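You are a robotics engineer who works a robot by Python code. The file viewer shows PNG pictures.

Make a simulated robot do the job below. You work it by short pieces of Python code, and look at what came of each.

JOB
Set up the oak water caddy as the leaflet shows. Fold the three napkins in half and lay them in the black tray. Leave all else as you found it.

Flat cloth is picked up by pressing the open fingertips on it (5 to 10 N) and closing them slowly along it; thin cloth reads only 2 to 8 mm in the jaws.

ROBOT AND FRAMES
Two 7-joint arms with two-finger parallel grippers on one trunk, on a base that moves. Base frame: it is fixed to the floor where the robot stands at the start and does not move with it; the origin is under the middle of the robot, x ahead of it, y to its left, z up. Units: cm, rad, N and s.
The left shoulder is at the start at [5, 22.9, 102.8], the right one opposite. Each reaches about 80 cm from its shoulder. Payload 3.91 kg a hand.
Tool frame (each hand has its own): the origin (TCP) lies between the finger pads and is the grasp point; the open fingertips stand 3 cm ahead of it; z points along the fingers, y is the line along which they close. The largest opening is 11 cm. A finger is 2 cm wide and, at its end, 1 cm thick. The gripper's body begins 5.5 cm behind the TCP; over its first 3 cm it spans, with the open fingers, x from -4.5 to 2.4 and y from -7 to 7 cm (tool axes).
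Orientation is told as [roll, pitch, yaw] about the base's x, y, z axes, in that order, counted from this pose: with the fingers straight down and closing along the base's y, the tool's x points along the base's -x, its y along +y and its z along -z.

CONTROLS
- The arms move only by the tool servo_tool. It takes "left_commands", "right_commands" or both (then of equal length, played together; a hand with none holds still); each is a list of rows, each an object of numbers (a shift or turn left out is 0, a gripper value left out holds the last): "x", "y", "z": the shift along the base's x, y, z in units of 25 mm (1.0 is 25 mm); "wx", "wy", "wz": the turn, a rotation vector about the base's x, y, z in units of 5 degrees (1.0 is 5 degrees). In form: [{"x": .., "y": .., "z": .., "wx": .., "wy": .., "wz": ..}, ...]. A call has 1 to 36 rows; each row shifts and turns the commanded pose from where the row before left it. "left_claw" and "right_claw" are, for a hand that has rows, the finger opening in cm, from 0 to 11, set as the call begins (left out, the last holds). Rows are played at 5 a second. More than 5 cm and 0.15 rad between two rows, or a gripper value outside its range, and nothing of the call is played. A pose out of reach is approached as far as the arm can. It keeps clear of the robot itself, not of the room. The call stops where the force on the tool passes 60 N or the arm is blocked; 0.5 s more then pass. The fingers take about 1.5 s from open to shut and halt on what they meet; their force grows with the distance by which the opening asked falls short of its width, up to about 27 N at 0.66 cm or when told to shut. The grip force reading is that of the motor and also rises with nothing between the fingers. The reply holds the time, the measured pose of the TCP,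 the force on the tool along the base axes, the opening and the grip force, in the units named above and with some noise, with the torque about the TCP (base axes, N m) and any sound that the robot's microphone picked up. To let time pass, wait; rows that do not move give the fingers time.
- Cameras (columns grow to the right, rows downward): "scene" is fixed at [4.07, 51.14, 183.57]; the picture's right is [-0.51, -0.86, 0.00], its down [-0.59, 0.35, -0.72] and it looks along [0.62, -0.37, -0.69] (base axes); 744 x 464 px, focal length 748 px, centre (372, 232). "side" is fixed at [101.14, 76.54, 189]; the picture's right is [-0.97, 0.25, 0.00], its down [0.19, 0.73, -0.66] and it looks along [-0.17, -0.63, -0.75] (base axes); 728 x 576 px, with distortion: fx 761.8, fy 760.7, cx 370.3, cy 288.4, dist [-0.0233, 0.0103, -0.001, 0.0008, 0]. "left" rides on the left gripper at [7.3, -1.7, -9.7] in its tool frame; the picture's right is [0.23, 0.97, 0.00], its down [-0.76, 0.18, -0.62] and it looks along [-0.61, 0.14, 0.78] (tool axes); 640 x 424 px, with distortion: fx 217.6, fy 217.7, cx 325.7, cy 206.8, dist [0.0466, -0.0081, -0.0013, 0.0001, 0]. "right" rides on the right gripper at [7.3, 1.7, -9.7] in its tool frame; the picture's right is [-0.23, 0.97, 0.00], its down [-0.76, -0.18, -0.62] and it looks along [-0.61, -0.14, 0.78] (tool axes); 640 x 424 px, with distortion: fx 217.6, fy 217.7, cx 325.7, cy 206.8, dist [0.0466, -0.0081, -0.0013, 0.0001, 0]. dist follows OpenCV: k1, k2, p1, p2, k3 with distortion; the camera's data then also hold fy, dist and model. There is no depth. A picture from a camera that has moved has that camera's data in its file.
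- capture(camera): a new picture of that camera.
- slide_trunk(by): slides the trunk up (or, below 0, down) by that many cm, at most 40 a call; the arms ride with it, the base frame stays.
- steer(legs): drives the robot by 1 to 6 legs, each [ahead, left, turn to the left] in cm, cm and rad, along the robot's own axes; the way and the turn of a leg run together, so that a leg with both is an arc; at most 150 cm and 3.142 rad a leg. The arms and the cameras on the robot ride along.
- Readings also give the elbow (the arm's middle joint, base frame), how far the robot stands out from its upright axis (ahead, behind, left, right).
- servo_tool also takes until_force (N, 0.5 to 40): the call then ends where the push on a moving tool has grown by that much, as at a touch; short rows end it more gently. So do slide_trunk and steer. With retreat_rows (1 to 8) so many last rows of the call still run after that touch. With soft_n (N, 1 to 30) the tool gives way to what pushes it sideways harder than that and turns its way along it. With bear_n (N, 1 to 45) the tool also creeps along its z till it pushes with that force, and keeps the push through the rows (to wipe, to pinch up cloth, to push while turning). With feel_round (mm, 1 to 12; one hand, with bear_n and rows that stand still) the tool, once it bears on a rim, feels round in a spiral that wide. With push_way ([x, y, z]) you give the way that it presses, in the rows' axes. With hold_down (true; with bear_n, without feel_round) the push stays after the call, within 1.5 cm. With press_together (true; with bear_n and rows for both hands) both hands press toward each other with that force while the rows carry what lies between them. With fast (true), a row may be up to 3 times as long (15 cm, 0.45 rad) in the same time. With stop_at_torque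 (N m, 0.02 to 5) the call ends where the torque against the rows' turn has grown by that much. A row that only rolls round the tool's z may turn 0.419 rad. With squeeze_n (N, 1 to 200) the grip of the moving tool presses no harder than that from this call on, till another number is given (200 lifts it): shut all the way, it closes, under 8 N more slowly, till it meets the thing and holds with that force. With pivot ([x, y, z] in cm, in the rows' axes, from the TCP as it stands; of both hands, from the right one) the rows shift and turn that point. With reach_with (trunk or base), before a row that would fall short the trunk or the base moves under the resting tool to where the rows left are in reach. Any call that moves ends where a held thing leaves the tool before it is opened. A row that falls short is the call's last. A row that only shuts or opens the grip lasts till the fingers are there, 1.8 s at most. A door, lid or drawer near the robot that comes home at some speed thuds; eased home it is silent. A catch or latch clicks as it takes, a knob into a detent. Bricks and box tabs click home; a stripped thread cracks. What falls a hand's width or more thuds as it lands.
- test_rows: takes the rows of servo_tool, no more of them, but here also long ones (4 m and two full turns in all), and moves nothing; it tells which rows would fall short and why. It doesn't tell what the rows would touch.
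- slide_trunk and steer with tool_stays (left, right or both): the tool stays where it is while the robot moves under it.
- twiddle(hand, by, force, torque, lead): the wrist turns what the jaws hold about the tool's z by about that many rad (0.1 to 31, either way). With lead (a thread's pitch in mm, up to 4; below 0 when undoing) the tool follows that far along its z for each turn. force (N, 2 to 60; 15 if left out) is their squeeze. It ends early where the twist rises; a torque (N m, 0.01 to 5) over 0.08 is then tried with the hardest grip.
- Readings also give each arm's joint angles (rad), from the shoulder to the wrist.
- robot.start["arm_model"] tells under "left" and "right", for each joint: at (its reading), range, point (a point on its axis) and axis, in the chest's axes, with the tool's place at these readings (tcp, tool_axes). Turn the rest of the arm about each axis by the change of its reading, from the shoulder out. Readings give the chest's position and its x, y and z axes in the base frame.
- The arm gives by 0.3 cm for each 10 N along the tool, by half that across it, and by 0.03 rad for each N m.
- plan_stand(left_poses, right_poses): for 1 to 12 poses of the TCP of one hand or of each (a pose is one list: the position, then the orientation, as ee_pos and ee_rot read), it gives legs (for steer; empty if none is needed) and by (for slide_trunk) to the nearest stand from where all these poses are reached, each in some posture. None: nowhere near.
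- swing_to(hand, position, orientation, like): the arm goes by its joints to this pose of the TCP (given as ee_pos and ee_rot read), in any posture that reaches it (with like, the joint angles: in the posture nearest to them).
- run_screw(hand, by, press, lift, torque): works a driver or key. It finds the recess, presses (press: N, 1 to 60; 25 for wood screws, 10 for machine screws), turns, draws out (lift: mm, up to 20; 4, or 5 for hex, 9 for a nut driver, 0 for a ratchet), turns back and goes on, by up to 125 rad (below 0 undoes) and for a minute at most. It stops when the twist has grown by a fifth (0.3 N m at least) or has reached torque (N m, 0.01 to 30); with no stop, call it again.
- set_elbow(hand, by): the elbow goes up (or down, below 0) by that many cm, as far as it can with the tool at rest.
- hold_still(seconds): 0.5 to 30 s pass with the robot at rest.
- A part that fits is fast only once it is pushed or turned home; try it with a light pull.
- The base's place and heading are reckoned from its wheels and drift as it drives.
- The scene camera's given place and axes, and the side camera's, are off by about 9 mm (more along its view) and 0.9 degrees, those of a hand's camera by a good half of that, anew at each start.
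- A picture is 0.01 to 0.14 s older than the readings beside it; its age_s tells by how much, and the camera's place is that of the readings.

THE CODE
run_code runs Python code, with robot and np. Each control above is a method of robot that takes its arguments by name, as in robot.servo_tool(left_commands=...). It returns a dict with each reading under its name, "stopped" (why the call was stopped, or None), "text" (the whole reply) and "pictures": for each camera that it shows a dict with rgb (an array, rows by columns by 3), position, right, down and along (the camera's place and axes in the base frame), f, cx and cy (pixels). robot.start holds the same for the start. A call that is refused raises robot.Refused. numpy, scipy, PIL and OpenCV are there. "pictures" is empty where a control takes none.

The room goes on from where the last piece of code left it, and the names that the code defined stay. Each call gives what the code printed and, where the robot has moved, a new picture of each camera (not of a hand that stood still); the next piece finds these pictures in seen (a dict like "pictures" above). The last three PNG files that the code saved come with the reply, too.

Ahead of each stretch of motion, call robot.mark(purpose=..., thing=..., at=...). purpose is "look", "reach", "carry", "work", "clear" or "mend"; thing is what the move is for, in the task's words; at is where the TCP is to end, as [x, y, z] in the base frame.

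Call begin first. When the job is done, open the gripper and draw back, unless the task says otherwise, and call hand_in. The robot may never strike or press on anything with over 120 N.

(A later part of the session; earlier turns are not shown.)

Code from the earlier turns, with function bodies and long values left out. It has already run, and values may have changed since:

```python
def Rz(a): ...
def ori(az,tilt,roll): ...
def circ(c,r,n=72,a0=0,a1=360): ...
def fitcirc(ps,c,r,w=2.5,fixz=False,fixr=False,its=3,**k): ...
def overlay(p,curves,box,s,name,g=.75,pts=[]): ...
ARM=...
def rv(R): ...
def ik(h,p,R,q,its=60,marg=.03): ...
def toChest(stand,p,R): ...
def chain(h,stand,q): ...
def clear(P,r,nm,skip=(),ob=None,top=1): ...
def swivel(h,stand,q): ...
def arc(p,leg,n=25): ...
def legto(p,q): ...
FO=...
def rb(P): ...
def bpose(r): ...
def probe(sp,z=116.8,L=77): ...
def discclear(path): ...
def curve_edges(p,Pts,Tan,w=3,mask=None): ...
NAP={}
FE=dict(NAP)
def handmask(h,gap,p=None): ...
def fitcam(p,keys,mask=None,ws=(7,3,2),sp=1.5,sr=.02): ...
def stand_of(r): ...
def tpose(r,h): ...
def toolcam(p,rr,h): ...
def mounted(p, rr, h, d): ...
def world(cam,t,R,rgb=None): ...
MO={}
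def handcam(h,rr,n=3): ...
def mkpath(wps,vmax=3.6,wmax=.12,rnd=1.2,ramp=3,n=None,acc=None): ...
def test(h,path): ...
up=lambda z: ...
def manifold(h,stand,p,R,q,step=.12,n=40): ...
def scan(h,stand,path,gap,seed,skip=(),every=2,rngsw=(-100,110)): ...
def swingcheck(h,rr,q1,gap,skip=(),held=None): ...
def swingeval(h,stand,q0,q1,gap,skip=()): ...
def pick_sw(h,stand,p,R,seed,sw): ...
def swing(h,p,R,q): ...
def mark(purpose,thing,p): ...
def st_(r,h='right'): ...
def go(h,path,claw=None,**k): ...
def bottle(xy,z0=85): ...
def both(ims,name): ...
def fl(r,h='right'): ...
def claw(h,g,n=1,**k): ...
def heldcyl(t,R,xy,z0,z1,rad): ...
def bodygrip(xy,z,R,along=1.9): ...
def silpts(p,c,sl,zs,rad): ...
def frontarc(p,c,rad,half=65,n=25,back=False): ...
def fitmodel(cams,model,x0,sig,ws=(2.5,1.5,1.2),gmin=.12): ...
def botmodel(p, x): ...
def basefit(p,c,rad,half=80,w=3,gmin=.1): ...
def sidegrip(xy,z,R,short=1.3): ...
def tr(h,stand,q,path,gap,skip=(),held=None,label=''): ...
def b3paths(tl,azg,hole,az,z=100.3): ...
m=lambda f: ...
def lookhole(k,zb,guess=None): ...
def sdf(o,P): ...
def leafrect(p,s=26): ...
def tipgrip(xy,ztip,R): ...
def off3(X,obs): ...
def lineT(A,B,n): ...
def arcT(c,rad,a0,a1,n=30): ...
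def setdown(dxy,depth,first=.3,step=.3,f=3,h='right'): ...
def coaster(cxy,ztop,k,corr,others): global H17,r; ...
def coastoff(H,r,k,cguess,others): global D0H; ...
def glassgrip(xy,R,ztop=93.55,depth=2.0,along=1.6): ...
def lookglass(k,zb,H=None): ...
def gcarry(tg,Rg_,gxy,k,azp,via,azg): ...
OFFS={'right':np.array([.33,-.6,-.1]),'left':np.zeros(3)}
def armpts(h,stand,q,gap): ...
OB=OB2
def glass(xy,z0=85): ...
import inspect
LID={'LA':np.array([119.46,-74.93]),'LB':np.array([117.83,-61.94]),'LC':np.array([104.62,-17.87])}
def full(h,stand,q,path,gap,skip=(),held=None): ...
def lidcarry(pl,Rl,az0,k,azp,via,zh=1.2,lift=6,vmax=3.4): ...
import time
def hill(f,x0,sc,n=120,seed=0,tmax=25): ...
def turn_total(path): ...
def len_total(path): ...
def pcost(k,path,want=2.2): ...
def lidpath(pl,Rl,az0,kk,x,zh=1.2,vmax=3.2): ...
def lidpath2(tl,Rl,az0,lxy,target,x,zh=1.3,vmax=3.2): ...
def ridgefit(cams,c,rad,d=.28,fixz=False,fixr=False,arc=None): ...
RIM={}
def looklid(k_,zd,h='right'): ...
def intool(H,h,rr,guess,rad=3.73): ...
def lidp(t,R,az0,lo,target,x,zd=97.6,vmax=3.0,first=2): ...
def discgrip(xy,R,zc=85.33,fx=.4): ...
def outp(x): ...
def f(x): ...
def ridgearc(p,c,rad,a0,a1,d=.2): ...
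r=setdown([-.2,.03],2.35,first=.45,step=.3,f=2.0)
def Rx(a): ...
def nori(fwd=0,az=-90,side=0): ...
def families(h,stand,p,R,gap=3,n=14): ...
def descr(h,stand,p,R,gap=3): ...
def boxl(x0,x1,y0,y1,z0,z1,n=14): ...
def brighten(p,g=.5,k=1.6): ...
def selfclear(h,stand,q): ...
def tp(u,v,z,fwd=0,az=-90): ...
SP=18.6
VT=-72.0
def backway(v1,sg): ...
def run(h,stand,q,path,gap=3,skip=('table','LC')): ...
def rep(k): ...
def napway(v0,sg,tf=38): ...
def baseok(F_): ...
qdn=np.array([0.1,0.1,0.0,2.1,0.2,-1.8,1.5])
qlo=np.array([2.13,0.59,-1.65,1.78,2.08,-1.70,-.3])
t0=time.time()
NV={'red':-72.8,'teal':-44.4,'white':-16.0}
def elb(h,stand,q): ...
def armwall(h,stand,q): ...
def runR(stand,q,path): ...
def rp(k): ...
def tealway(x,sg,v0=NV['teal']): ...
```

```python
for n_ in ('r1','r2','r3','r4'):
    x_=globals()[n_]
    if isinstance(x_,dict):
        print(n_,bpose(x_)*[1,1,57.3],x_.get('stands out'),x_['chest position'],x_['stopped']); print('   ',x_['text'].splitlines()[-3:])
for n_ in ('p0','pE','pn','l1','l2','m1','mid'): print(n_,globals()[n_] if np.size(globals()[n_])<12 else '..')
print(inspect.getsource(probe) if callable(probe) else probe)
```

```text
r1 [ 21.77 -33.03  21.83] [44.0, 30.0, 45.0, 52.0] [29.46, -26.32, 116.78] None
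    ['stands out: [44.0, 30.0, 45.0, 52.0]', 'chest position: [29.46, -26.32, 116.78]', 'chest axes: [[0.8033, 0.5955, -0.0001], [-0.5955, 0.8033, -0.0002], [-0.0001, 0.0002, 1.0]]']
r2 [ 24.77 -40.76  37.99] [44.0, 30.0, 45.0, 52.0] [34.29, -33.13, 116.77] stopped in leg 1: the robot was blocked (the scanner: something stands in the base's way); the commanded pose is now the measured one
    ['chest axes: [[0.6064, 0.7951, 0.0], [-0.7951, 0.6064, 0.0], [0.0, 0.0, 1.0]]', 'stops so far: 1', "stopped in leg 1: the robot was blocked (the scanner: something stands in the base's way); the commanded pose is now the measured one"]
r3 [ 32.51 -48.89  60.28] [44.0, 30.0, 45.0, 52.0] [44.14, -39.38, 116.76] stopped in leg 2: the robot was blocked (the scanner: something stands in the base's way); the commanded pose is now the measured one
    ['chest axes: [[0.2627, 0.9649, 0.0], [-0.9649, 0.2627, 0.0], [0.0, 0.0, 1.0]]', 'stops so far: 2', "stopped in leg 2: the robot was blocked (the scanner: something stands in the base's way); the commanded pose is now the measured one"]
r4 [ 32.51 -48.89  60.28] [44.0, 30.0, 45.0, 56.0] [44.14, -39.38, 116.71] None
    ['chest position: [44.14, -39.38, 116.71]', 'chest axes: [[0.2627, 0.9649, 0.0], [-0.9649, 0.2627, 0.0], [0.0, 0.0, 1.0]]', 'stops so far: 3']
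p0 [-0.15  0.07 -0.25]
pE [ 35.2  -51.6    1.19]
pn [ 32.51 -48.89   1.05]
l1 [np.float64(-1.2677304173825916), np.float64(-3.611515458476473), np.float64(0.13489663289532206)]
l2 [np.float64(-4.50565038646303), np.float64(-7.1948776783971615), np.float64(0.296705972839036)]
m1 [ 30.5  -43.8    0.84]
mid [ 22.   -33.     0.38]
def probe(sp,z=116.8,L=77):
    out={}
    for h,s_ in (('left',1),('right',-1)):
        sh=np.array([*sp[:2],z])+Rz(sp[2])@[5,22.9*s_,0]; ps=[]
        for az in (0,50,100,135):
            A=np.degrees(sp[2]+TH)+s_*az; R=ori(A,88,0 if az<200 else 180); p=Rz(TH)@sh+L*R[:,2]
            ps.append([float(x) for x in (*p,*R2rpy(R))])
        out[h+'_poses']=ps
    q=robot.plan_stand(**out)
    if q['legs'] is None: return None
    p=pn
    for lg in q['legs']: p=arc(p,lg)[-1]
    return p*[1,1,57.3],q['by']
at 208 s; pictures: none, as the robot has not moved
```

```python
ZH=128.0
F=(31,-45,-18,ZH); st0=stand_of(r); stH=(*st0[:3],ZH); q0=np.array(r['right_joint angles'])
print('rise',[clear(*armpts('right',(*st0[:3],z),q0,8.4),('table',),top=2) for z in (117,119,122,128)])
for tips_,tl_ in [((66,-77,102),35),((68,-77,102),35),((68,-78,101),30)]:
    pR,RR=tp(*tips_,tl_); M=manifold('right',F,pR,RR,qdn,step=.05,n=25)
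    qR=min(M,key=lambda q:abs((swivel('right',F,q)-172+180)%360-180))
    print(tips_,qR,int(swivel('right',F,qR)),'self %.1f'%selfclear('right',F,qR),'elbow',elb('right',F,qR),'wall %.1f'%armwall('right',F,qR))
    print('  swing',swingeval('right',stH,q0,qR,8.4),'self',min(selfclear('right',stH,q0+(qR-q0)*s_) for s_ in np.linspace(0,1,13)),chain('right',stH,qR)[0])
    lg=legto(bpose(r),[F[0],F[1],np.radians(F[2])]); A=arc(bpose(r),lg)
    print('  turn',np.array(lg),discclear(A),min(clear(*armpts('right',(a_[0],a_[1],np.degrees(a_[2]),ZH),qR,8.4)) for a_ in A))
    print('  to red',rp(runR(F,qR,mkpath([(pR,RR),tp(68,NV['red']-SP/2,90,11),tp(67.1,NV['red']-SP/2,85.2)]))))
print(np.array([chain('right',stH,q0+(qR-q0)*s_)[0] for s_ in np.linspace(0,1,9)]))
qL0=np.array(r['left_joint angles']); tL,RL,_=chain('left',F,qL0); print(tL)
for tilt,az in [(16,10),(20,10),(24,10),(20,-5),(24,-5)]:
    RC=ori(az,tilt,0); pC=discgrip(LID['LC'],RC)
    k=run('left',F,qL0,mkpath([(tL,RL),(np.array([88,-21,110.]),ori(az-8,tilt*.7,0)),(pC+up(5),RC),(pC,RC)]),gap=11); print(tilt,az,rep(k),None if k is None else k['Q'][-1])
```

```text
rise [[(0.3, 'lidR', 'finger'), (0.7, 'GM', 'finger')], [(1.4, 'lidR', 'finger'), (2.0, 'GM', 'finger')], [(3.8, 'B2', 'finger'), (4.3, 'lidR', 'finger')], [(4.2, 'B2', 'finger'), (5.4, 'B1', 'finger')]]
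(66, -77, 102) [ 0.14  0.13 -0.03  2.34  0.29 -1.86  1.48] 172 self 3.8 elbow [ 33.36 -73.88  97.8 ] wall 9.7
  swing (np.float64(5.8234645712372854), np.float64(104.45746577219538), (4.2, 'B2', 'finger')) self 3.8032043148724544 [ 70.97 -23.11 104.46]
  turn [-0.    4.51 -1.37] {'bin': 1.7, 'pedal': 5.3, 'legL': 2.6, 'legR': 12.2, 'pallet': 2.7, 'wall': 10.1} (6.7, 'table', 'elbow')
  to red mg 0.12 sp 0.14 self 3.8 wall 5.7 sw [172, 171, 169, 167, 166]
(68, -77, 102) [ 0.19  0.12 -0.06  2.28  0.27 -1.84  1.49] 172 self 4.4 elbow [ 34.99 -74.03  98.12] wall 9.6
  swing (np.float64(5.900892122058472), np.float64(104.45746507383612), (4.2, 'B1', 'finger')) self 4.365840446190067 [ 71.38 -21.15 104.46]
  turn [-0.    4.51 -1.37] {'bin': 1.7, 'pedal': 5.3, 'legL': 2.6, 'legR': 12.2, 'pallet': 2.7, 'wall': 10.1} (7.0, 'table', 'elbow')
  to red mg 0.12 sp 0.12 self 4.4 wall 5.7 sw [172, 171, 169, 167, 166]
(68, -78, 101) [ 0.24  0.13 -0.05  2.21  0.28 -1.91  1.48] 171 self 5.0 elbow [ 36.18 -74.87  98.57] wall 8.7
  swing (np.float64(6.931654158856963), np.float64(103.59808586969405), (4.1, 'B1', 'finger')) self 4.953588480231733 [ 72.4  -21.14 103.6 ]
  turn [-0.    4.51 -1.37] {'bin': 1.7, 'pedal': 5.3, 'legL': 2.6, 'legR': 12.2, 'pallet': 2.7, 'wall': 10.1} (6.2, 'lidR', 'finger')
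  to red mg 0.10 sp 0.13 self 5.0 wall 5.7 sw [171, 170, 168, 166, 166]
[[ 86.96 -48.17 109.39]
 [ 86.81 -41.22 110.25]
 [ 84.66 -34.34 110.5 ]
 [ 81.26 -28.38 110.53]
 [ 77.62 -23.83 110.57]
 [ 74.69 -20.81 110.45]
 [ 73.   -19.31 109.66]
 [ 72.48 -19.37 107.53]
 [ 72.4  -21.14 103.6 ]]
[ 72.57 -46.44 127.82]
16 10 mg 0.31 sp 0.22 cl (0.3, 'B3', 'finger', 15) self 9.9 wall 36.8 tab 18.5 sw [-78, -80, -83, -85, -81, -73, -67, -66] [ 1.25  0.6  -1.85  0.44  1.78 -0.87  0.36]
20 10 mg 0.31 sp 0.19 cl (0.3, 'B3', 'finger', 15) self 10.3 wall 36.8 tab 18.3 sw [-78, -80, -83, -85, -82, -73, -66, -64] [ 1.27  0.69 -1.9   0.64  1.67 -0.77  0.53]
24 10 mg 0.31 sp 0.18 cl (0.3, 'B3', 'finger', 15) self 10.3 wall 36.8 tab 18.0 sw [-78, -80, -83, -85, -82, -73, -65, -63] [ 1.29  0.74 -1.95  0.77  1.55 -0.68  0.68]
20 -5 mg 0.31 sp 0.20 cl (0.4, 'cadH', 'finger', 21) self 10.3 wall 36.8 tab 18.3 sw [-78, -80, -84, -86, -83, -74, -68, -66] [ 1.25  0.71 -1.85  0.62  1.78 -0.75  0.14]
24 -5 mg 0.31 sp 0.18 cl (0.2, 'cadH', 'finger', 21) self 10.3 wall 36.8 tab 17.9 sw [-78, -80, -84, -86, -83, -74, -67, -65] [ 1.26  0.78 -1.89  0.75  1.71 -0.64  0.25]
at 208 s; pictures: none, as the robot has not moved
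```

```python
t,R=tpose(r,'right')
mark('clear','lid',t+up(11))
r=claw('right',8.4); st_(r,'right')
r=robot.slide_trunk(by=11.0); st_(r,'right'); print(r['trunk travel left (down, up)'])
if r['stopped'] is None:
    stH=stand_of(r); q0=np.array(r['right_joint angles']); F=(31,-45,-18,stH[3])
    pR,RR=tp(68,-77,102,35); M=manifold('right',F,pR,RR,qdn,step=.05,n=25); qR=min(M,key=lambda q:abs((swivel('right',F,q)-173+180)%360-180))
    print(qR,swingeval('right',stH,q0,qR,8.4))
    pS,RS,_=chain('right',stH,qR)
    mark('reach','napkin',pS)
    r=swing('right',pS,RS,qR); st_(r,'right')
```

```text
right stop: None | t 209.0 | T [ 86.99 -48.17  98.37] z [0.322, -0.198, -0.926] gap 8.47 grip 0.2 F [ 0.46 -0.22  0.1 ] M [ 0.02  0.06 -0.01] 
   q [ 1.4   1.75 -1.45  2.31  1.24 -1.73  2.16] sw 87 elbow [ 80.44 -74.42 117.78] stand [ 32.88 -49.19  60.27 116.99]
   ['left_mean force: [0.29, -0.31, 0.76]', 'right_mean force: [0.29, -0.04, -0.01]', "right joints allow a turn about the tool's z of: [0.873, -5.061]"]
right stop: None | t 210.9 | T [ 86.97 -48.17 109.25] z [0.321, -0.197, -0.926] gap 8.47 grip 0.0 F [0.22 0.05 0.  ] M [-0.    0.03 -0.02] 
   q [ 1.37  1.75 -1.43  2.31  1.24 -1.72  2.16] sw 86 elbow [ 80.44 -74.42 128.81] stand [ 32.89 -49.2   60.27 127.88]
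[-50.0, 0.3]
[ 0.19  0.12 -0.06  2.28  0.27 -1.85  1.49] (np.float64(5.759294373344969), np.float64(104.45746511775815), (4.1, 'B1', 'finger'))
right stop: None | t 213.3 | T [ 71.42 -21.11 104.39] z [0.117, 0.56, -0.82] gap 8.47 grip 0.0 F [-0.   -0.41 -0.2 ] M [0.06 0.   0.  ] 
   q [ 0.46  0.84 -0.59  2.28  0.69 -1.47  2.18] sw 123 elbow [ 80.1  -57.69 109.38] stand [ 32.89 -49.19  60.27 127.95]
at 213 s; pictures: scene, right, left, side
```

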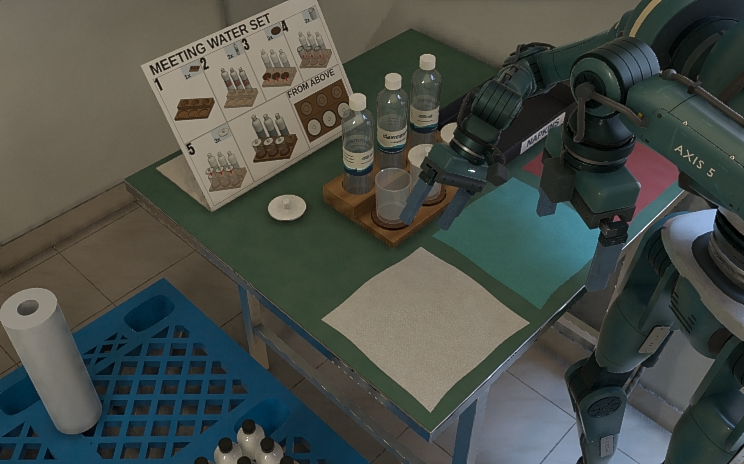

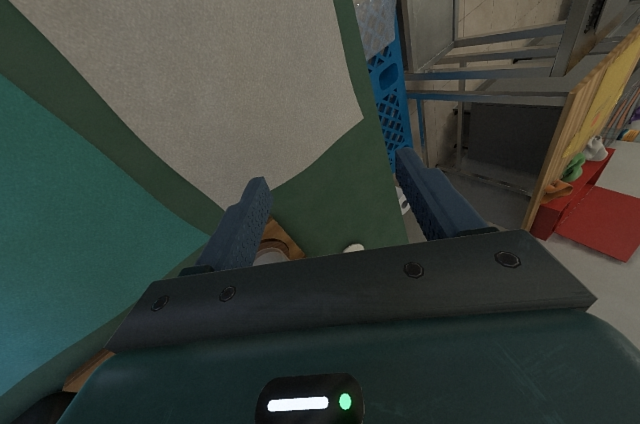

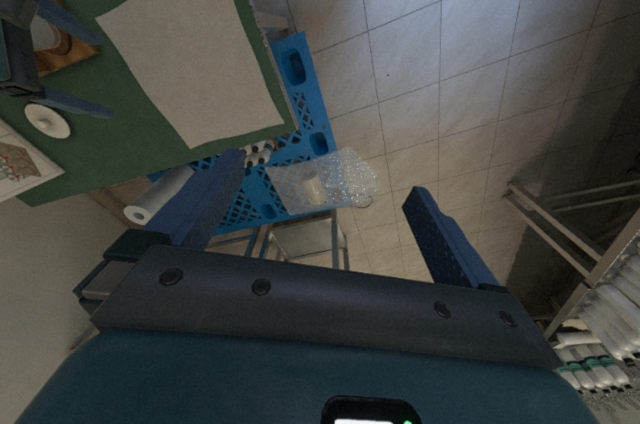

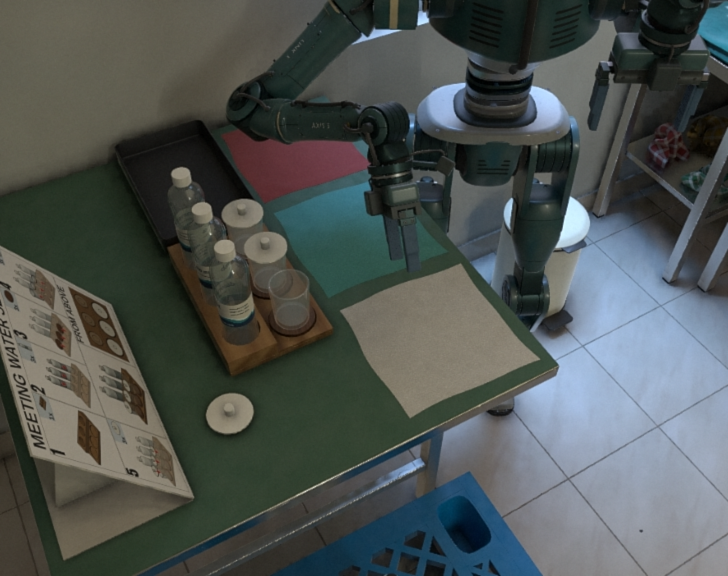

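```python
print(r['text'][-300:])
t,R=tpose(r,'right'); mark('reach','napkin',t)
r=robot.set_elbow(hand='right',by=-11.5); st_(r,'right'); print(r['text'][-500:])
print(selfclear('right',stand_of(r),np.array(r['right_joint angles'])))
```

```text
2.178]
right_elbow: [91.99, -35.8, 109.38]
trunk travel left (down, up): [-50.0, 0.3]
robot x, y, heading: [43.71, -39.19, 1.305]
stands out: [50.0, 30.0, 45.0, 52.0]
chest position: [44.16, -39.39, 127.95]
chest axes: [[0.2627, 0.9649, 0.0], [-0.9649, 0.2627, 0.0], [0.0, 0.0, 1.0]]
stops so far: 3
right stop: None | t 214.8 | T [ 71.42 -21.08 104.47] z [0.112, 0.563, -0.819] gap 8.47 grip 0.1 F [-0.22 -0.05 -0.3 ] M [ 0.03 -0.03 -0.01] 
   q [ 0.19  0.15 -0.07  2.27  0.3  -1.83  1.52] sw 170 elbow [ 62.99 -51.62  98.28] stand [ 32.86 -49.18  60.27 128.03]
02, 0.053]
right_force: [-0.2, -0.1, -0.3]
right_ft_torque: [0.04, -0.02, -0.01]
right_finger_gap: 8.47
right_grasp_force: 0.1
right_joint angles: [0.194, 0.15, -0.072, 2.274, 0.302, -1.834, 1.518]
right_elbow: [73.91, -34.2, 98.28]
trunk travel left (down, up): [-50.0, 0.3]
robot x, y, heading: [43.71, -39.19, 1.305]
stands out: [49.0, 30.0, 45.0, 32.0]
chest position: [44.13, -39.39, 128.03]
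chest axes: [[0.2627, 0.9649, 0.0], [-0.9649, 0.2627, -0.0004], [-0.0003, 0.0001, 1.0]]
stops so far: 3
5.036411185113764
at 215 s; pictures: scene, side
```

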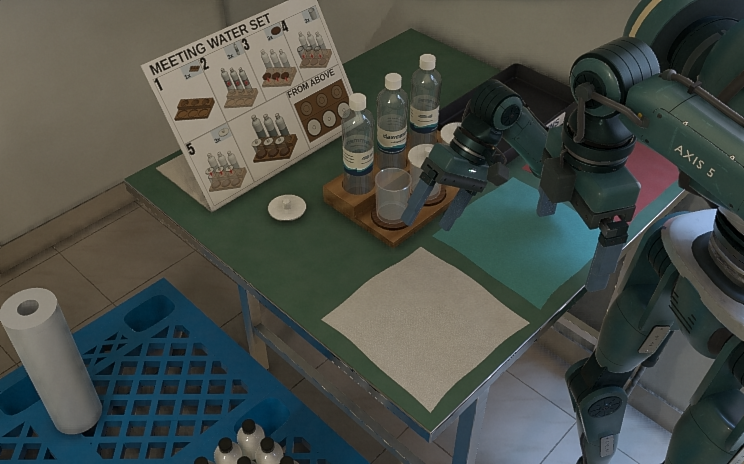

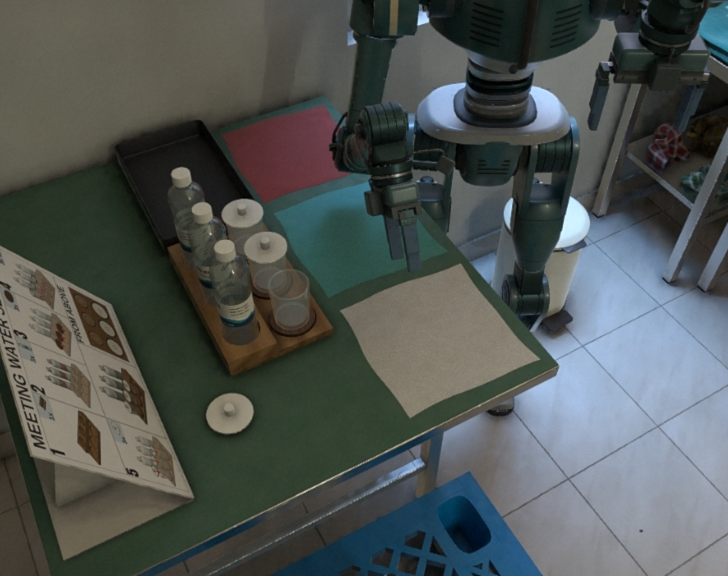

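```python
qR=np.array(r['right_joint angles']); qL0=np.array(r['left_joint angles'])
lg=legto(bpose(r),[F[0],F[1],np.radians(F[2])]); A=arc(bpose(r),lg); print(np.array(lg),discclear(A))
cR=min(clear(*armpts('right',(a_[0],a_[1],np.degrees(a_[2]),128),qR,8.5)) for a_ in A); cL=min(clear(*armpts('left',(a_[0],a_[1],np.degrees(a_[2]),128),qL0,11)) for a_ in A); print(cR,cL)
assert cR[0]>4 and cL[0]>4
mark('reach','lid',np.r_[LID['LC'],88.4])
r=robot.steer(legs=[[float(x) for x in lg]]); st_(r,'right'); st_(r,'left'); print(r['text'][-330:])
```

```text
[-0.    4.51 -1.37] {'bin': 1.7, 'pedal': 5.3, 'legL': 2.6, 'legR': 12.2, 'pallet': 2.7, 'wall': 10.1}
(7.1, 'lidR', 'finger') (25.7, 'B1', 'finger')
right stop: None | t 218.6 | T [ 66.91 -77.15 104.44] z [0.572, 0.006, -0.82] gap 8.47 grip 0.0 F [-0.41  0.   -0.2 ] M [-0.01 -0.06 -0.01] 
   q [ 0.19  0.15 -0.07  2.28  0.3  -1.83  1.52] sw 170 elbow [ 35.34 -75.43  98.31] stand [ 31.38 -45.4  -17.57 128.03]
left stop: None | t 218.6 | T [ 72.93 -46.54 127.77] z [-0.005, -0.006, -1.0] gap 11.02 grip 0.2 F [-0.22 -0.05  0.5 ] M [ 0.   -0.02 -0.01] 
   q [ 2.13  0.59 -1.65  1.79  2.08 -1.69  1.21] sw -77 elbow [ 69.58 -16.95 142.  ] stand [ 31.38 -45.4  -17.57 128.03]
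6, 0.298, -1.833, 1.522]
right_elbow: [53.1, -64.18, 98.31]
trunk travel left (down, up): [-50.0, 0.3]
robot x, y, heading: [41.92, -35.94, -0.055]
stands out: [49.0, 30.0, 45.0, 32.0]
chest position: [41.75, -36.1, 128.03]
chest axes: [[0.9986, -0.0535, 0.0001], [0.0535, 0.9986, 0.0001], [-0.0001, -0.0001, 1.0]]
stops so far: 3
at 219 s; pictures: scene, right, left, side
```

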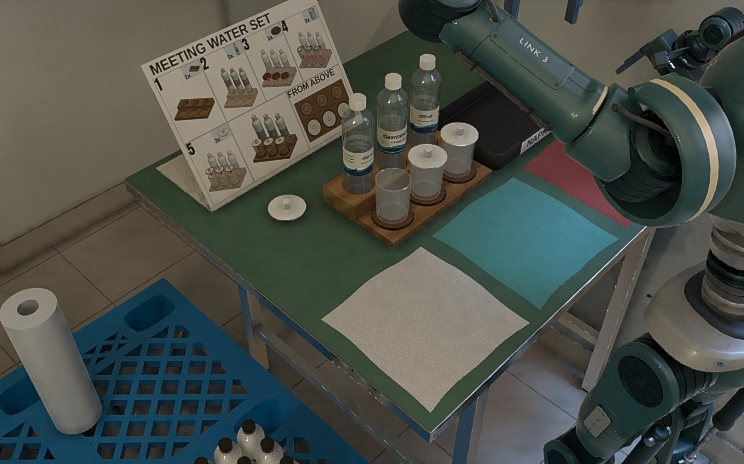

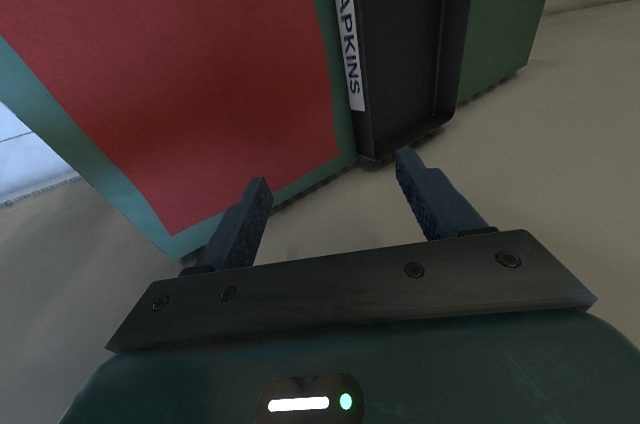

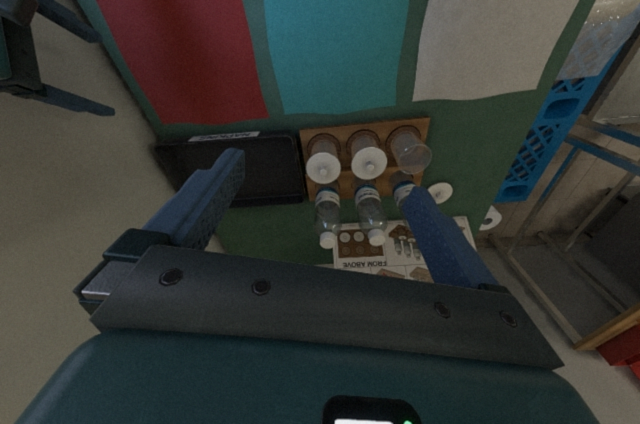

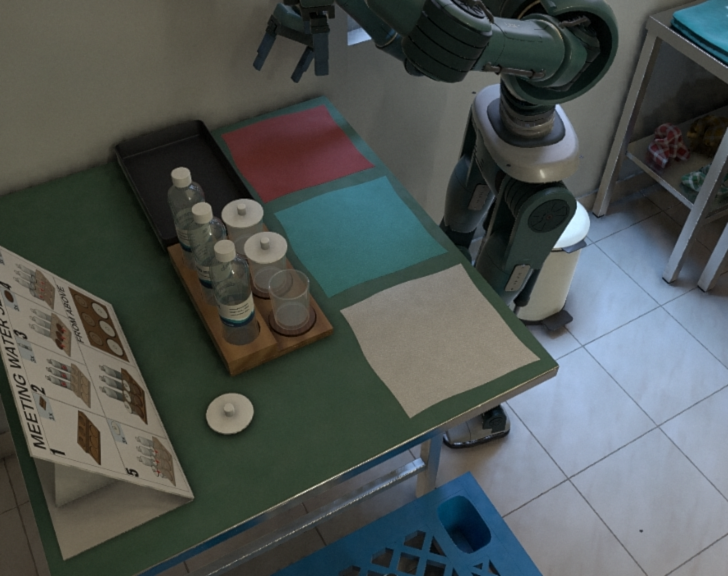

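```python
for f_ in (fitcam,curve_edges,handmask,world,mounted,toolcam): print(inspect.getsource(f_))
print({k:(type(v),np.shape(v)) for k,v in NAP.items()}); print(type(FE),len(FE)); print(MO)
```

```text
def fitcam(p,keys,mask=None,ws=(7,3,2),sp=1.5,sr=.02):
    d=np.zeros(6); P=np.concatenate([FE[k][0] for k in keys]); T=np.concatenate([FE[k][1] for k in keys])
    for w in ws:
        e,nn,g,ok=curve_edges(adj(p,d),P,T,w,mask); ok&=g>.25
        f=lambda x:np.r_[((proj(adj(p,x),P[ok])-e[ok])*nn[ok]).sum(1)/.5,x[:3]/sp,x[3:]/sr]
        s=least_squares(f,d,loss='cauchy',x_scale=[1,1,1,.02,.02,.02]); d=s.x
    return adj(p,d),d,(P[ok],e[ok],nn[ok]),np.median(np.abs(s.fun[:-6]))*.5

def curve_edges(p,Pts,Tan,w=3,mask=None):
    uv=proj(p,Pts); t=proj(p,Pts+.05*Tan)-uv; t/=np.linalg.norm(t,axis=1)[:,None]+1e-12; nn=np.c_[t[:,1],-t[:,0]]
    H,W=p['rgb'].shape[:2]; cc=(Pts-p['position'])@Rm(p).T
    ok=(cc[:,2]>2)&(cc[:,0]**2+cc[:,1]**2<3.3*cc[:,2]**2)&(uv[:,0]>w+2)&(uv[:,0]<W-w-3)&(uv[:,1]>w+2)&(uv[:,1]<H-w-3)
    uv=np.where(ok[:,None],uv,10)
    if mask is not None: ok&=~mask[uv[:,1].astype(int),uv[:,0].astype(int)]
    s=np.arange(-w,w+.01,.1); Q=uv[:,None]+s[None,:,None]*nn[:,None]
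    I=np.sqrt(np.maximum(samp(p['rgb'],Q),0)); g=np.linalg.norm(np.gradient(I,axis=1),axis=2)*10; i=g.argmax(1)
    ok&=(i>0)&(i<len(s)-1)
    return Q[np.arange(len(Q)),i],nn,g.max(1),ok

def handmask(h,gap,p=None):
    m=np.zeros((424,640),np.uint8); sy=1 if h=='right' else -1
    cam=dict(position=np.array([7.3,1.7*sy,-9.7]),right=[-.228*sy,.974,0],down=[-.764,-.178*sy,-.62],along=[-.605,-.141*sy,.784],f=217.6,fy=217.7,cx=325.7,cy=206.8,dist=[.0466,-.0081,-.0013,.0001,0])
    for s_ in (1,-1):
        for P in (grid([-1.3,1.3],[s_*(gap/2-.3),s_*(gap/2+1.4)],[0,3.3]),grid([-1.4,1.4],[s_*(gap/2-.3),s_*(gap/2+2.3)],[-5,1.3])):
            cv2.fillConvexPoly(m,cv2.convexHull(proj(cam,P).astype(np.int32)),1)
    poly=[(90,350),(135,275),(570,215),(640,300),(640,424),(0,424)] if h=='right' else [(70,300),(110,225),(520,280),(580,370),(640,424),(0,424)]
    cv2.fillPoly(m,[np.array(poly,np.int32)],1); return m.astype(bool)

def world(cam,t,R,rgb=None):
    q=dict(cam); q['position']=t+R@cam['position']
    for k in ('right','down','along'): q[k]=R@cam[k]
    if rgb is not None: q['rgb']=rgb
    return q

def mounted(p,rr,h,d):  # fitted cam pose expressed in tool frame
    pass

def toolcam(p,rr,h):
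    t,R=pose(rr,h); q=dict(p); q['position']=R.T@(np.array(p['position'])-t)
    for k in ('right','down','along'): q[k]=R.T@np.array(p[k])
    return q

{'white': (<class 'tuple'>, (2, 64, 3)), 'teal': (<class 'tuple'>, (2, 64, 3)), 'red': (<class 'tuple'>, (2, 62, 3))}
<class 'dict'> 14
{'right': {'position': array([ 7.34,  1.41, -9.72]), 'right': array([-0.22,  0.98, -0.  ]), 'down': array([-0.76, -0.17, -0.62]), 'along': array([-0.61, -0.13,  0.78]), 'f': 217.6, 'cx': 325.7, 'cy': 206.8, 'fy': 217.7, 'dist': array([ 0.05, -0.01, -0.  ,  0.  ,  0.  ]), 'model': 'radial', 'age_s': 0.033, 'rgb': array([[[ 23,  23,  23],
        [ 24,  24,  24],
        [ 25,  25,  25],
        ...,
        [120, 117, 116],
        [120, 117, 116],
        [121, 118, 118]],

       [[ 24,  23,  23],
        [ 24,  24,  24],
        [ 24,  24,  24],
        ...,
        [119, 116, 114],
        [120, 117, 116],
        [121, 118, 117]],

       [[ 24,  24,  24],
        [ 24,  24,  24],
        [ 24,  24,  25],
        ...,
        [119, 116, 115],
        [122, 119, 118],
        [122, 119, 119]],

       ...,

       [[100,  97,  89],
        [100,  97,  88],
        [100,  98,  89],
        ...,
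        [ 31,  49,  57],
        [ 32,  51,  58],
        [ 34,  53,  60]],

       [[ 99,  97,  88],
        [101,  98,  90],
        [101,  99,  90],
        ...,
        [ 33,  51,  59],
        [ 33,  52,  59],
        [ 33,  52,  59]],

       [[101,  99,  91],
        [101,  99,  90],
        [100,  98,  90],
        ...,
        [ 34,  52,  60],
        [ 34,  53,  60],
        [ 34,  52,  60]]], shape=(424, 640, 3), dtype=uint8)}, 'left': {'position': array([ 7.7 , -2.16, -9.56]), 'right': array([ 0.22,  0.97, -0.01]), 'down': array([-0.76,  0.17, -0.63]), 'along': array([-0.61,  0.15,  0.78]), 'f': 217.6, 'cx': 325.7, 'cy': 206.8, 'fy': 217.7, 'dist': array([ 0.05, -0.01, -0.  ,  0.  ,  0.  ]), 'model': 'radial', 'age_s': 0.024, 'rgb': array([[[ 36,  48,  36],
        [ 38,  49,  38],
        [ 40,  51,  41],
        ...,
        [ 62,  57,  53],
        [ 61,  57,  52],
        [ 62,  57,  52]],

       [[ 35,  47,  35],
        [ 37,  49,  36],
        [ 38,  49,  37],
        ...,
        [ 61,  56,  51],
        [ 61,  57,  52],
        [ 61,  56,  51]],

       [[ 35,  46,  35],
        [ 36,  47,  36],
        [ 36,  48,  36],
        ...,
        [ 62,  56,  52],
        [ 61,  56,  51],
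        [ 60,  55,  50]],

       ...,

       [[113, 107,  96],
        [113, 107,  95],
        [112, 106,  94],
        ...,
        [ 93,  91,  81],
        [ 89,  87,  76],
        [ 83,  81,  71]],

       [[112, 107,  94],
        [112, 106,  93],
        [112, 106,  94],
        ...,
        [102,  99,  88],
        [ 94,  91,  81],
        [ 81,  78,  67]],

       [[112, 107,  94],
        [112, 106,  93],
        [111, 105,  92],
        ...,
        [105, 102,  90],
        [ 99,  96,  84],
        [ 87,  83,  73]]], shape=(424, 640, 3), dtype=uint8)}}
at 219 s; pictures: none, as the robot has not moved
```

```python
print(list(FE.keys()))
def locate(h,rr,keys,name=None,ws=(9,4,2)):
    H=handcam(h,rr,3); p2,d,(P_,e_,n_),res=fitcam(H,keys,handmask(h,rr[h+'_finger_gap']),ws=ws)
    t,R=tpose(rr,h); M1=np.array([H[k] for k in('right','down','along')]); M2=np.array([p2[k] for k in('right','down','along')]); dR=M2.T@M1
    tt=p2['position']+dR@(t-H['position'])
    g=np.r_[t[:2],85.]; gt=p2['position']+dR@(g-H['position'])
    print(h,'n',len(P_),'res %.2f'%res,'true-told TCP',tt-t,'at table',gt-g,'rot deg',np.degrees(rv(dR)))
    if name: overlay(p2,[P_],(0,0,640,300),2,name,g=.6)
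    return H,p2,tt-t,dR
keys=[k for k in FE if not str(k).startswith(('coast','co'))]
HL,pL_,dL,RdL=locate('left',r,keys,'a.png'); HR,pR_,dR_,RdR=locate('right',r,[k for k in keys if 'red' in k],'b.png')
```

```text
['white', 'teal', 'red', 'hL', 'hM', 'hR', 'rL', 'rM', 'rR', 'coast', 'tmp0', 'tmp1', 'tmp2', 'edge']
left n 473 res 0.27 true-told TCP [ 0.94 -0.25  0.07] at table [ 0.43 -0.37  0.07] rot deg [-0.16  0.68 -0.57]
right n 29 res 0.20 true-told TCP [-0.36 -0.99 -0.45] at table [-0.73 -0.86 -0.45] rot deg [ 0.36  1.1  -1.02]
at 219 s; pictures: a.png, b.png
```

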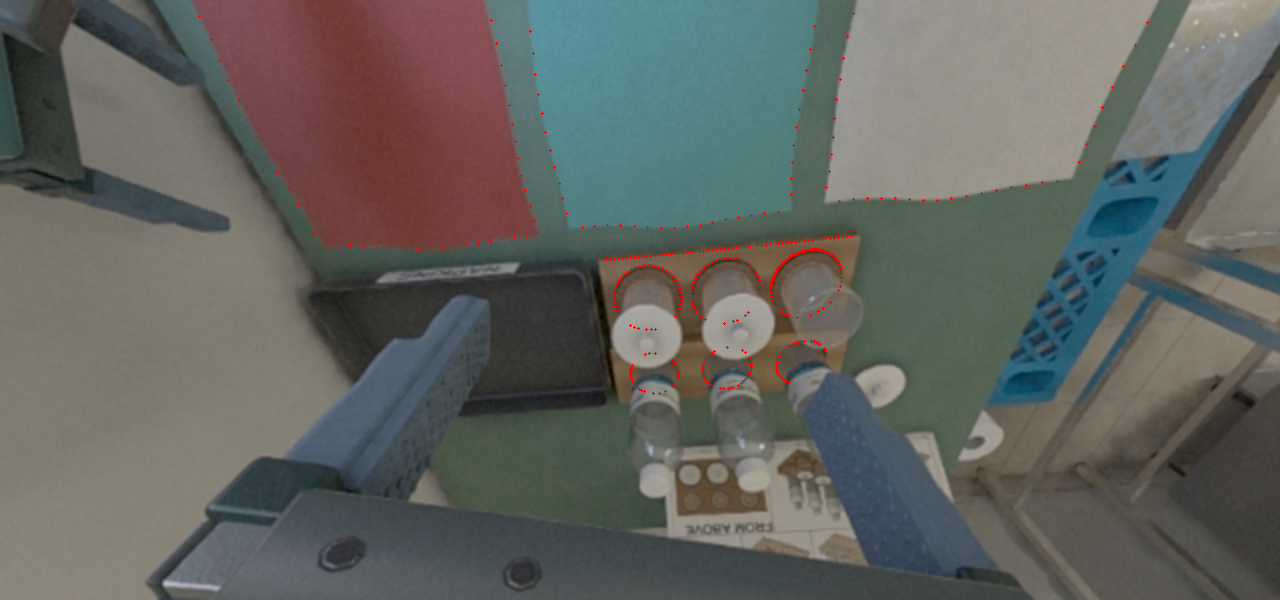

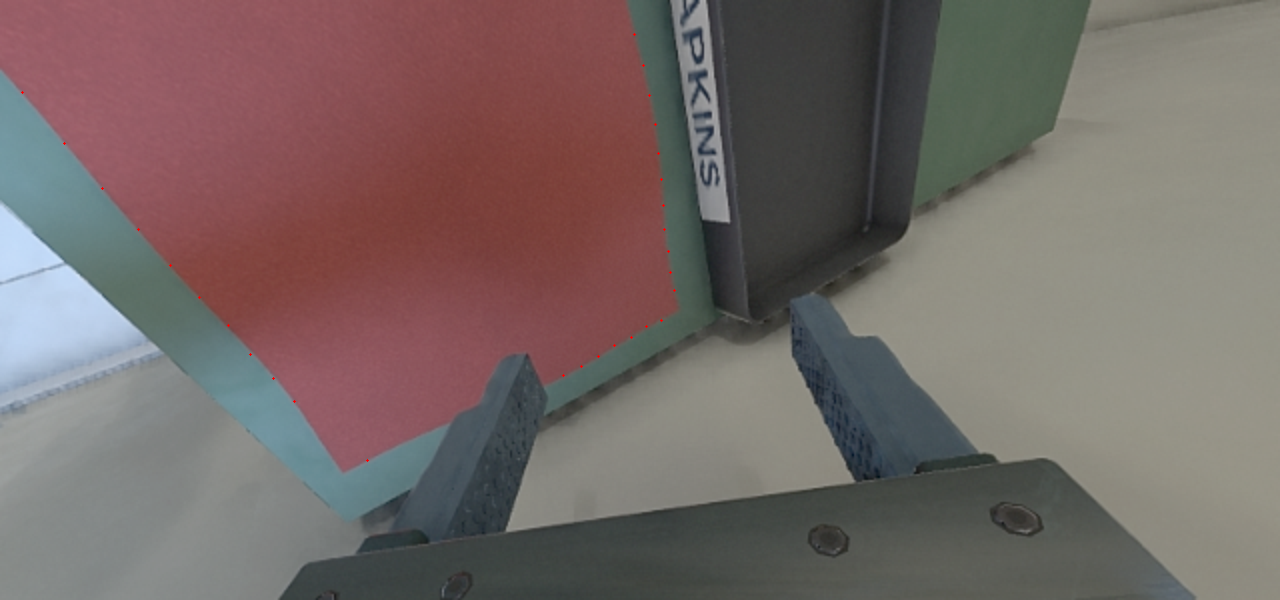

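```python
OFFS['left']=np.array([.7,-.6,0]); OFFS['right']=np.array([-.3,-1.0,-.3])
stand=stand_of(r); qL0=np.array(r['left_joint angles']); tL,RL=tpose(r,'left')
lC=LID['LC']-OFFS['left'][:2]
for tilt,az in [(14,20),(17,20),(20,20),(17,10)]:
    RC=ori(az,tilt,0); pC=discgrip(lC,RC,zc=85.25,fx=.2)
    pin=mkpath([(tL,RL),(np.array([90,-19,108.]),ori(az-8,tilt*.7,0)),(pC+up(5),RC)],vmax=4.2)
    k=run('left',stand,qL0,pin,gap=9.2); k2=run('left',stand,k['Q'][-1],mkpath([pin[-1],(pC,RC)]),gap=9.2)
    print(tilt,az,len(pin),rep(k),'|',rep(k2),None if k2 is None else k2['Q'][-1])
    if k2 is None: continue
    loC=(np.r_[lC,86]-pC)@RC; held=heldcyl(pC,RC,lC+OFFS['left'][:2],85.05,86.3,3.8)
    for azp in (-30,25):
        p=lidp(pC,RC,az,loC,RIM['L'][:2]-OFFS['left'][:2],[96,-17.5,98,(az+azp)/2,tilt,88,-23,101.3,azp*.8,tilt,azp],first=3,vmax=2.4)
        k3=full('left',stand,k2['Q'][-1],p[3:],7.3,('table','LC','GL'),held); print('    ',azp,len(p),None if k3 is None else (k3['mg'],k3['sp'],k3['cl'],k3['Q'][-1]))
```

```text
14 20 18 mg 0.32 sp 0.20 cl (1.0, 'B3', 'body', 14) self 10.3 wall 36.1 tab 23.5 sw [-77, -79, -83, -83, -76, -67] | mg 0.44 sp 0.09 cl (1.7, 'B3', 'cam', 0) self 10.0 wall 58.8 tab 18.6 sw [-66, -64] [ 1.26  0.61 -1.89  0.48  1.77 -0.91  0.56]
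     -30 17 (np.float64(0.56), np.float64(0.2), (1.7, 'B3', 'body', 1), array([ 1.67,  1.1 , -2.01,  1.81,  1.4 , -1.01,  0.54]))
     25 18 (np.float64(0.48), np.float64(0.18), (0.6, 'B3', 'body', 6), array([ 1.71,  0.96, -2.07,  1.79,  1.3 , -1.19,  1.65]))
17 20 18 mg 0.32 sp 0.19 cl (0.7, 'B3', 'body', 14) self 10.3 wall 36.1 tab 23.3 sw [-77, -79, -83, -83, -76, -66] | mg 0.59 sp 0.08 cl (1.7, 'B3', 'cam', 0) self 10.3 wall 58.8 tab 18.5 sw [-65, -63] [ 1.28  0.67 -1.93  0.62  1.68 -0.84  0.69]
     -30 17 (np.float64(0.55), np.float64(0.18), (1.3, 'B3', 'body', 1), array([ 1.67,  1.13, -2.02,  1.84,  1.35, -0.96,  0.57]))
     25 18 (np.float64(0.48), np.float64(0.16), (0.6, 'B3', 'body', 6), array([ 1.71,  0.96, -2.07,  1.83,  1.23, -1.2 ,  1.71]))
20 20 18 mg 0.32 sp 0.18 cl (0.5, 'B3', 'body', 14) self 10.3 wall 36.1 tab 23.1 sw [-77, -79, -83, -83, -76, -66] | mg 0.58 sp 0.07 cl (1.5, 'B3', 'wrist', 4) self 10.6 wall 58.8 tab 18.3 sw [-65, -62] [ 1.3   0.71 -1.96  0.73  1.59 -0.78  0.81]
     -30 17 (np.float64(0.53), np.float64(0.16), (1.1, 'B3', 'body', 1), array([ 1.67,  1.16, -2.03,  1.88,  1.29, -0.91,  0.61]))
     25 18 (np.float64(0.47), np.float64(0.15), (0.6, 'B3', 'body', 2), array([ 1.7 ,  0.96, -2.07,  1.86,  1.16, -1.22,  1.77]))
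17 10 18 mg 0.32 sp 0.18 cl (1.2, 'B3', 'body', 14) self 10.3 wall 36.1 tab 23.3 sw [-77, -80, -83, -83, -76, -67] | mg 0.61 sp 0.07 cl (2.1, 'cadH', 'finger', 4) self 10.5 wall 58.8 tab 18.5 sw [-66, -64] [ 1.28  0.7  -1.91  0.64  1.72 -0.81  0.48]
     -30 17 (np.float64(0.56), np.float64(0.17), (1.8, 'B3', 'body', 1), array([ 1.66,  1.14, -2.  ,  1.84,  1.34, -0.97,  0.57]))
     25 18 (np.float64(0.49), np.float64(0.16), (0.6, 'B3', 'body', 6), array([ 1.7 ,  0.97, -2.06,  1.83,  1.23, -1.21,  1.71]))
at 219 s; pictures: none, as the robot has not moved
```

```python
RC=ori(5,16,0); pC=discgrip(lC,RC,zc=85.25,fx=.2)
pin=mkpath([(tL,RL),(np.array([88,-17.5,112.]),ori(-3,10,0)),(pC+[-1,1.5,8],RC),(pC+[0,.5,4.8],RC)],vmax=4.2,ramp=3)
k=run('left',stand,qL0,pin,gap=10); print(len(pin),rep(k)); 
for i,q in enumerate(k['Q']): print(i,pin[i][0],clear(*armpts('left',stand,q,10),('table',)))
test('left',pin+mkpath([pin[-1],(pC,RC)])[1:])
assert k['cl'][0]>2.3
mark('reach','lid',pC)
r=go('left',pin,claw=9.1); st_(r,'left')
H1=handcam('left',r,4)
cC,e=fitcirc([H1],np.r_[lC,86.0],3.73,8,fixr=True); print(cC,e, fitcirc([H1],np.r_[lC,86.0],3.73,8,fixz=True))
overlay(H1,[circ(cC[:3],3.73,50)]+fl(r,'left'),(200,50,470,240),5,'a.png',g=.6);
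```

```text
19 mg 0.32 sp 0.19 cl (3.0, 'B3', 'body', 17) self 10.3 wall 36.1 tab 23.2 sw [-77, -80, -85, -87, -80, -69, -66]
0 [ 72.93 -46.54 127.77] (25.1, 'B1', 'finger')
1 [ 73.21 -46.   127.48] (24.7, 'B1', 'finger')
2 [ 74.06 -44.37 126.59] (23.4, 'B1', 'finger')
3 [ 75.46 -41.66 125.12] (21.6, 'B1', 'finger')
4 [ 77.15 -38.41 123.35] (19.5, 'B3', 'finger')
5 [ 78.84 -35.15 121.59] (16.9, 'B3', 'finger')
6 [ 80.53 -31.9  119.82] (14.8, 'B3', 'finger')
7 [ 82.22 -28.65 118.05] (13.5, 'B3', 'finger')
8 [ 83.9  -25.39 116.29] (11.3, 'B3', 'finger')
9 [ 85.59 -22.15 114.52] (8.9, 'B3', 'finger')
10 [ 87.38 -19.15 112.64] (7.6, 'B3', 'finger')
11 [ 89.64 -17.49 110.21] (6.0, 'B3', 'finger')
12 [ 92.32 -17.   107.29] (3.9, 'B3', 'finger')
13 [ 95.06 -16.67 104.3 ] (3.0, 'B3', 'finger')
14 [ 97.8  -16.35 101.31] (3.2, 'B3', 'finger')
15 [100.46 -16.1   98.29] (3.2, 'B3', 'body')
16 [102.27 -16.29  95.57] (3.1, 'B3', 'body')
17 [103.06 -16.67  93.81] (3.0, 'B3', 'body')
18 [103.3  -16.82  93.21] (2.6, 'LC', 'finger')
test: every row is in reach
left stop: None | t 222.6 | T [103.24 -16.86  93.13] z [0.272, 0.023, -0.962] gap 9.11 grip 0.1 F [0.  0.  0.7] M [-0.01  0.01 -0.01] 
   q [ 1.38  0.79 -1.89  0.78  1.69 -0.9   0.41] sw -68 elbow [ 70.81 -12.09 123.01] stand [ 31.39 -45.4  -17.57 128.07]
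   ["left joints allow a turn about the tool's z of: [3.316, -2.618]"]
[104.25 -17.29  86.02   3.73] 0.02535742238216114 (array([104.27, -17.29,  86.  ,   3.74]), np.float64(0.02606840571731639))
at 223 s; pictures: scene, left, side, a.png
```

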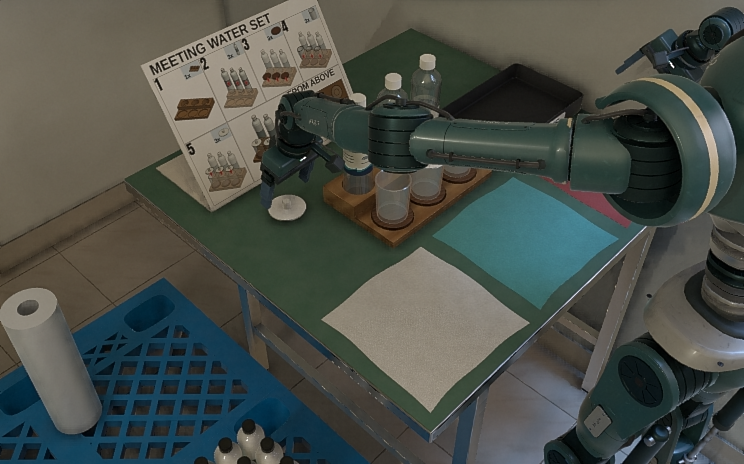

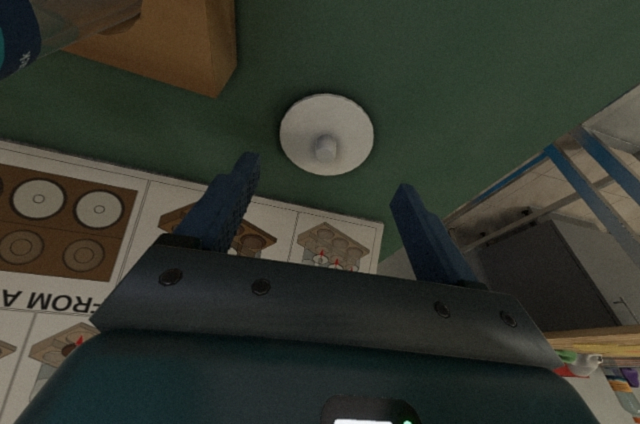

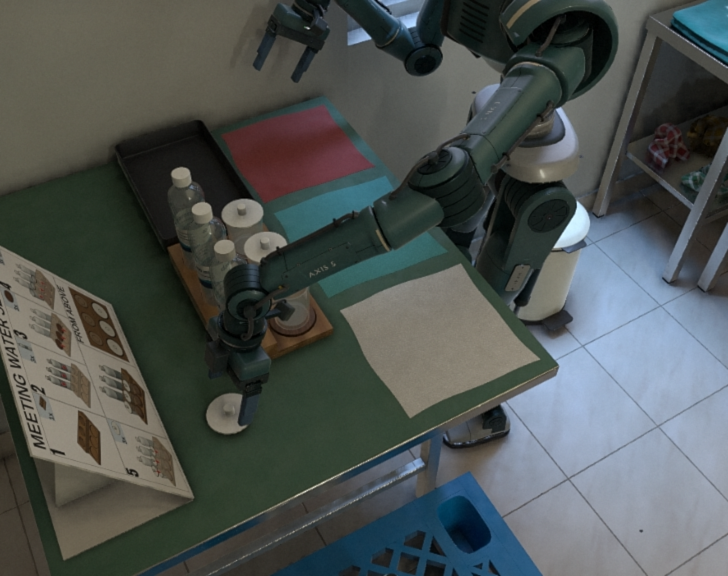

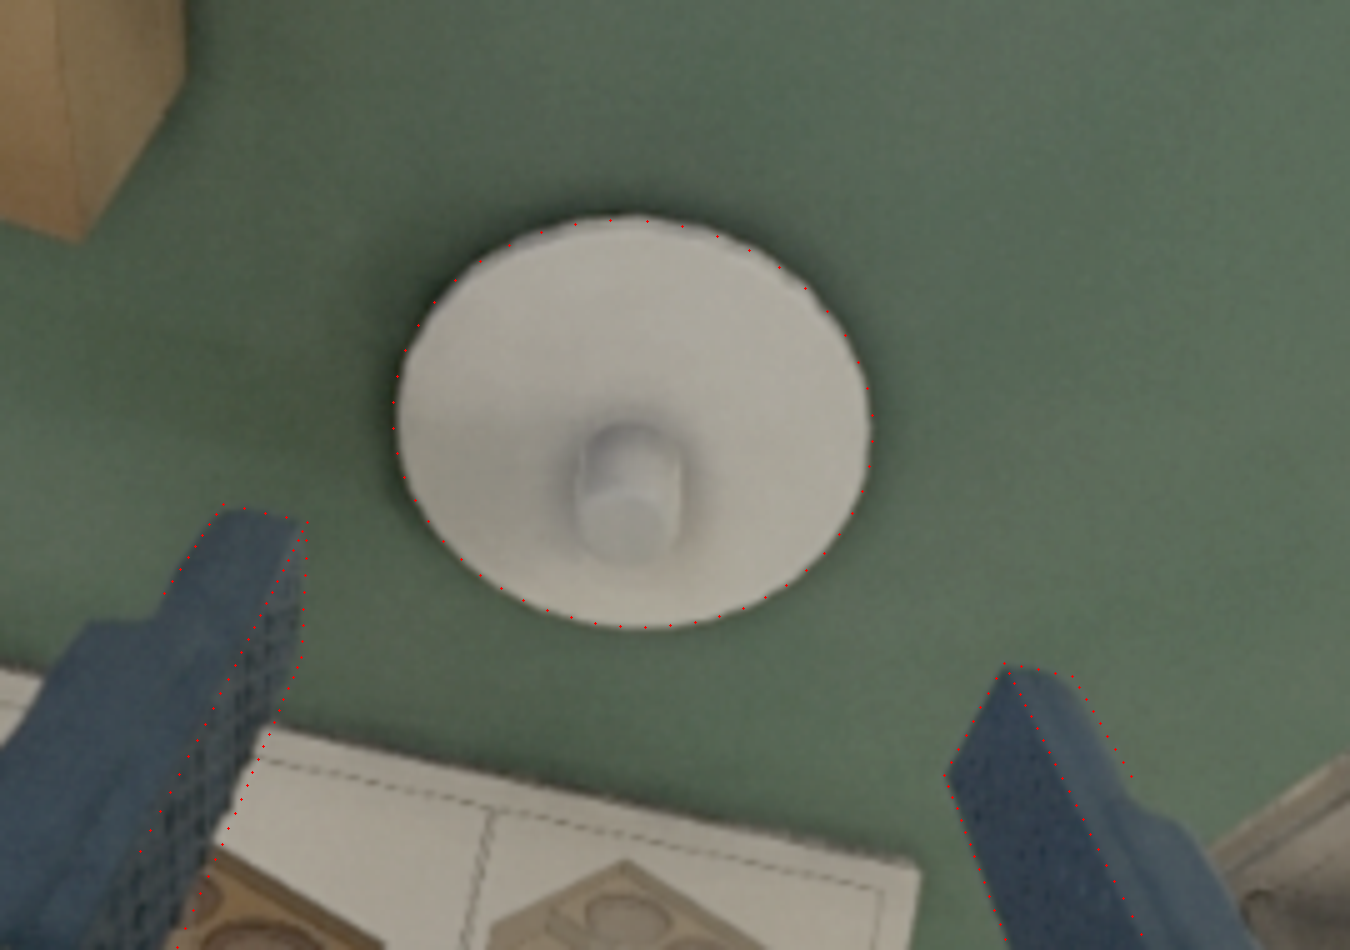

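```python
OFFS['left']=np.array([.36,-.58,0]); lC=np.array([104.26,-17.29]); pC=discgrip(lC,RC,zc=85.25,fx=.2)
t,R=tpose(r,'left'); mark('reach','lid',pC)
r=go('left',mkpath([(t,R),(pC+up(2.2),RC),(pC,RC)],vmax=1.7,ramp=2)); st_(r,'left')
H2=handcam('left',r,3); io,e=intool(H2,'left',r,np.array([.2,0,2.5])); print(io,e)
if abs(io[1])<.45 and io[2]<2.7 and abs(io[0])<.65 and r['left_force'][2]<2.5:
    r=claw('left',0,squeeze_n=10); st_(r,'left')
    tl,Rl=tpose(r,'left'); H3=handcam('left',r,3); lo,e=intool(H3,'left',r,io); print(lo,e)
```

```text
left stop: None | t 224.1 | T [103.61 -17.32  88.44] z [0.274, 0.024, -0.961] gap 9.11 grip 0.1 F [0.03 0.1  0.7 ] M [-0.03  0.02 -0.01] 
   q [ 1.24  0.67 -1.82  0.55  1.75 -0.85  0.29] sw -68 elbow [ 71.3  -15.45 119.38] stand [ 31.39 -45.38 -17.57 128.07]
   ["left joints allow a turn about the tool's z of: [3.316, -2.618]"]
[ 0.21 -0.06  2.44] 0.04313044890344461
left stop: None | t 226.0 | T [103.62 -17.31  88.45] z [0.274, 0.024, -0.961] gap 7.28 grip 8.1 F [-0.05  0.22  0.7 ] M [-0.03  0.02 -0.01] 
   q [ 1.24  0.67 -1.82  0.55  1.75 -0.85  0.3 ] sw -68 elbow [ 71.34 -15.34 119.41] stand [ 31.39 -45.38 -17.57 128.07]
   ['left_mean force: [-0.01, 0.14, 0.69]', 'right_mean force: [-0.1, 0.12, -0.18]', "left joints allow a turn about the tool's z of: [3.316, -2.618]"]
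[ 0.23 -0.12  2.43] 0.028413737260230665
at 226 s; pictures: scene, left, side
```

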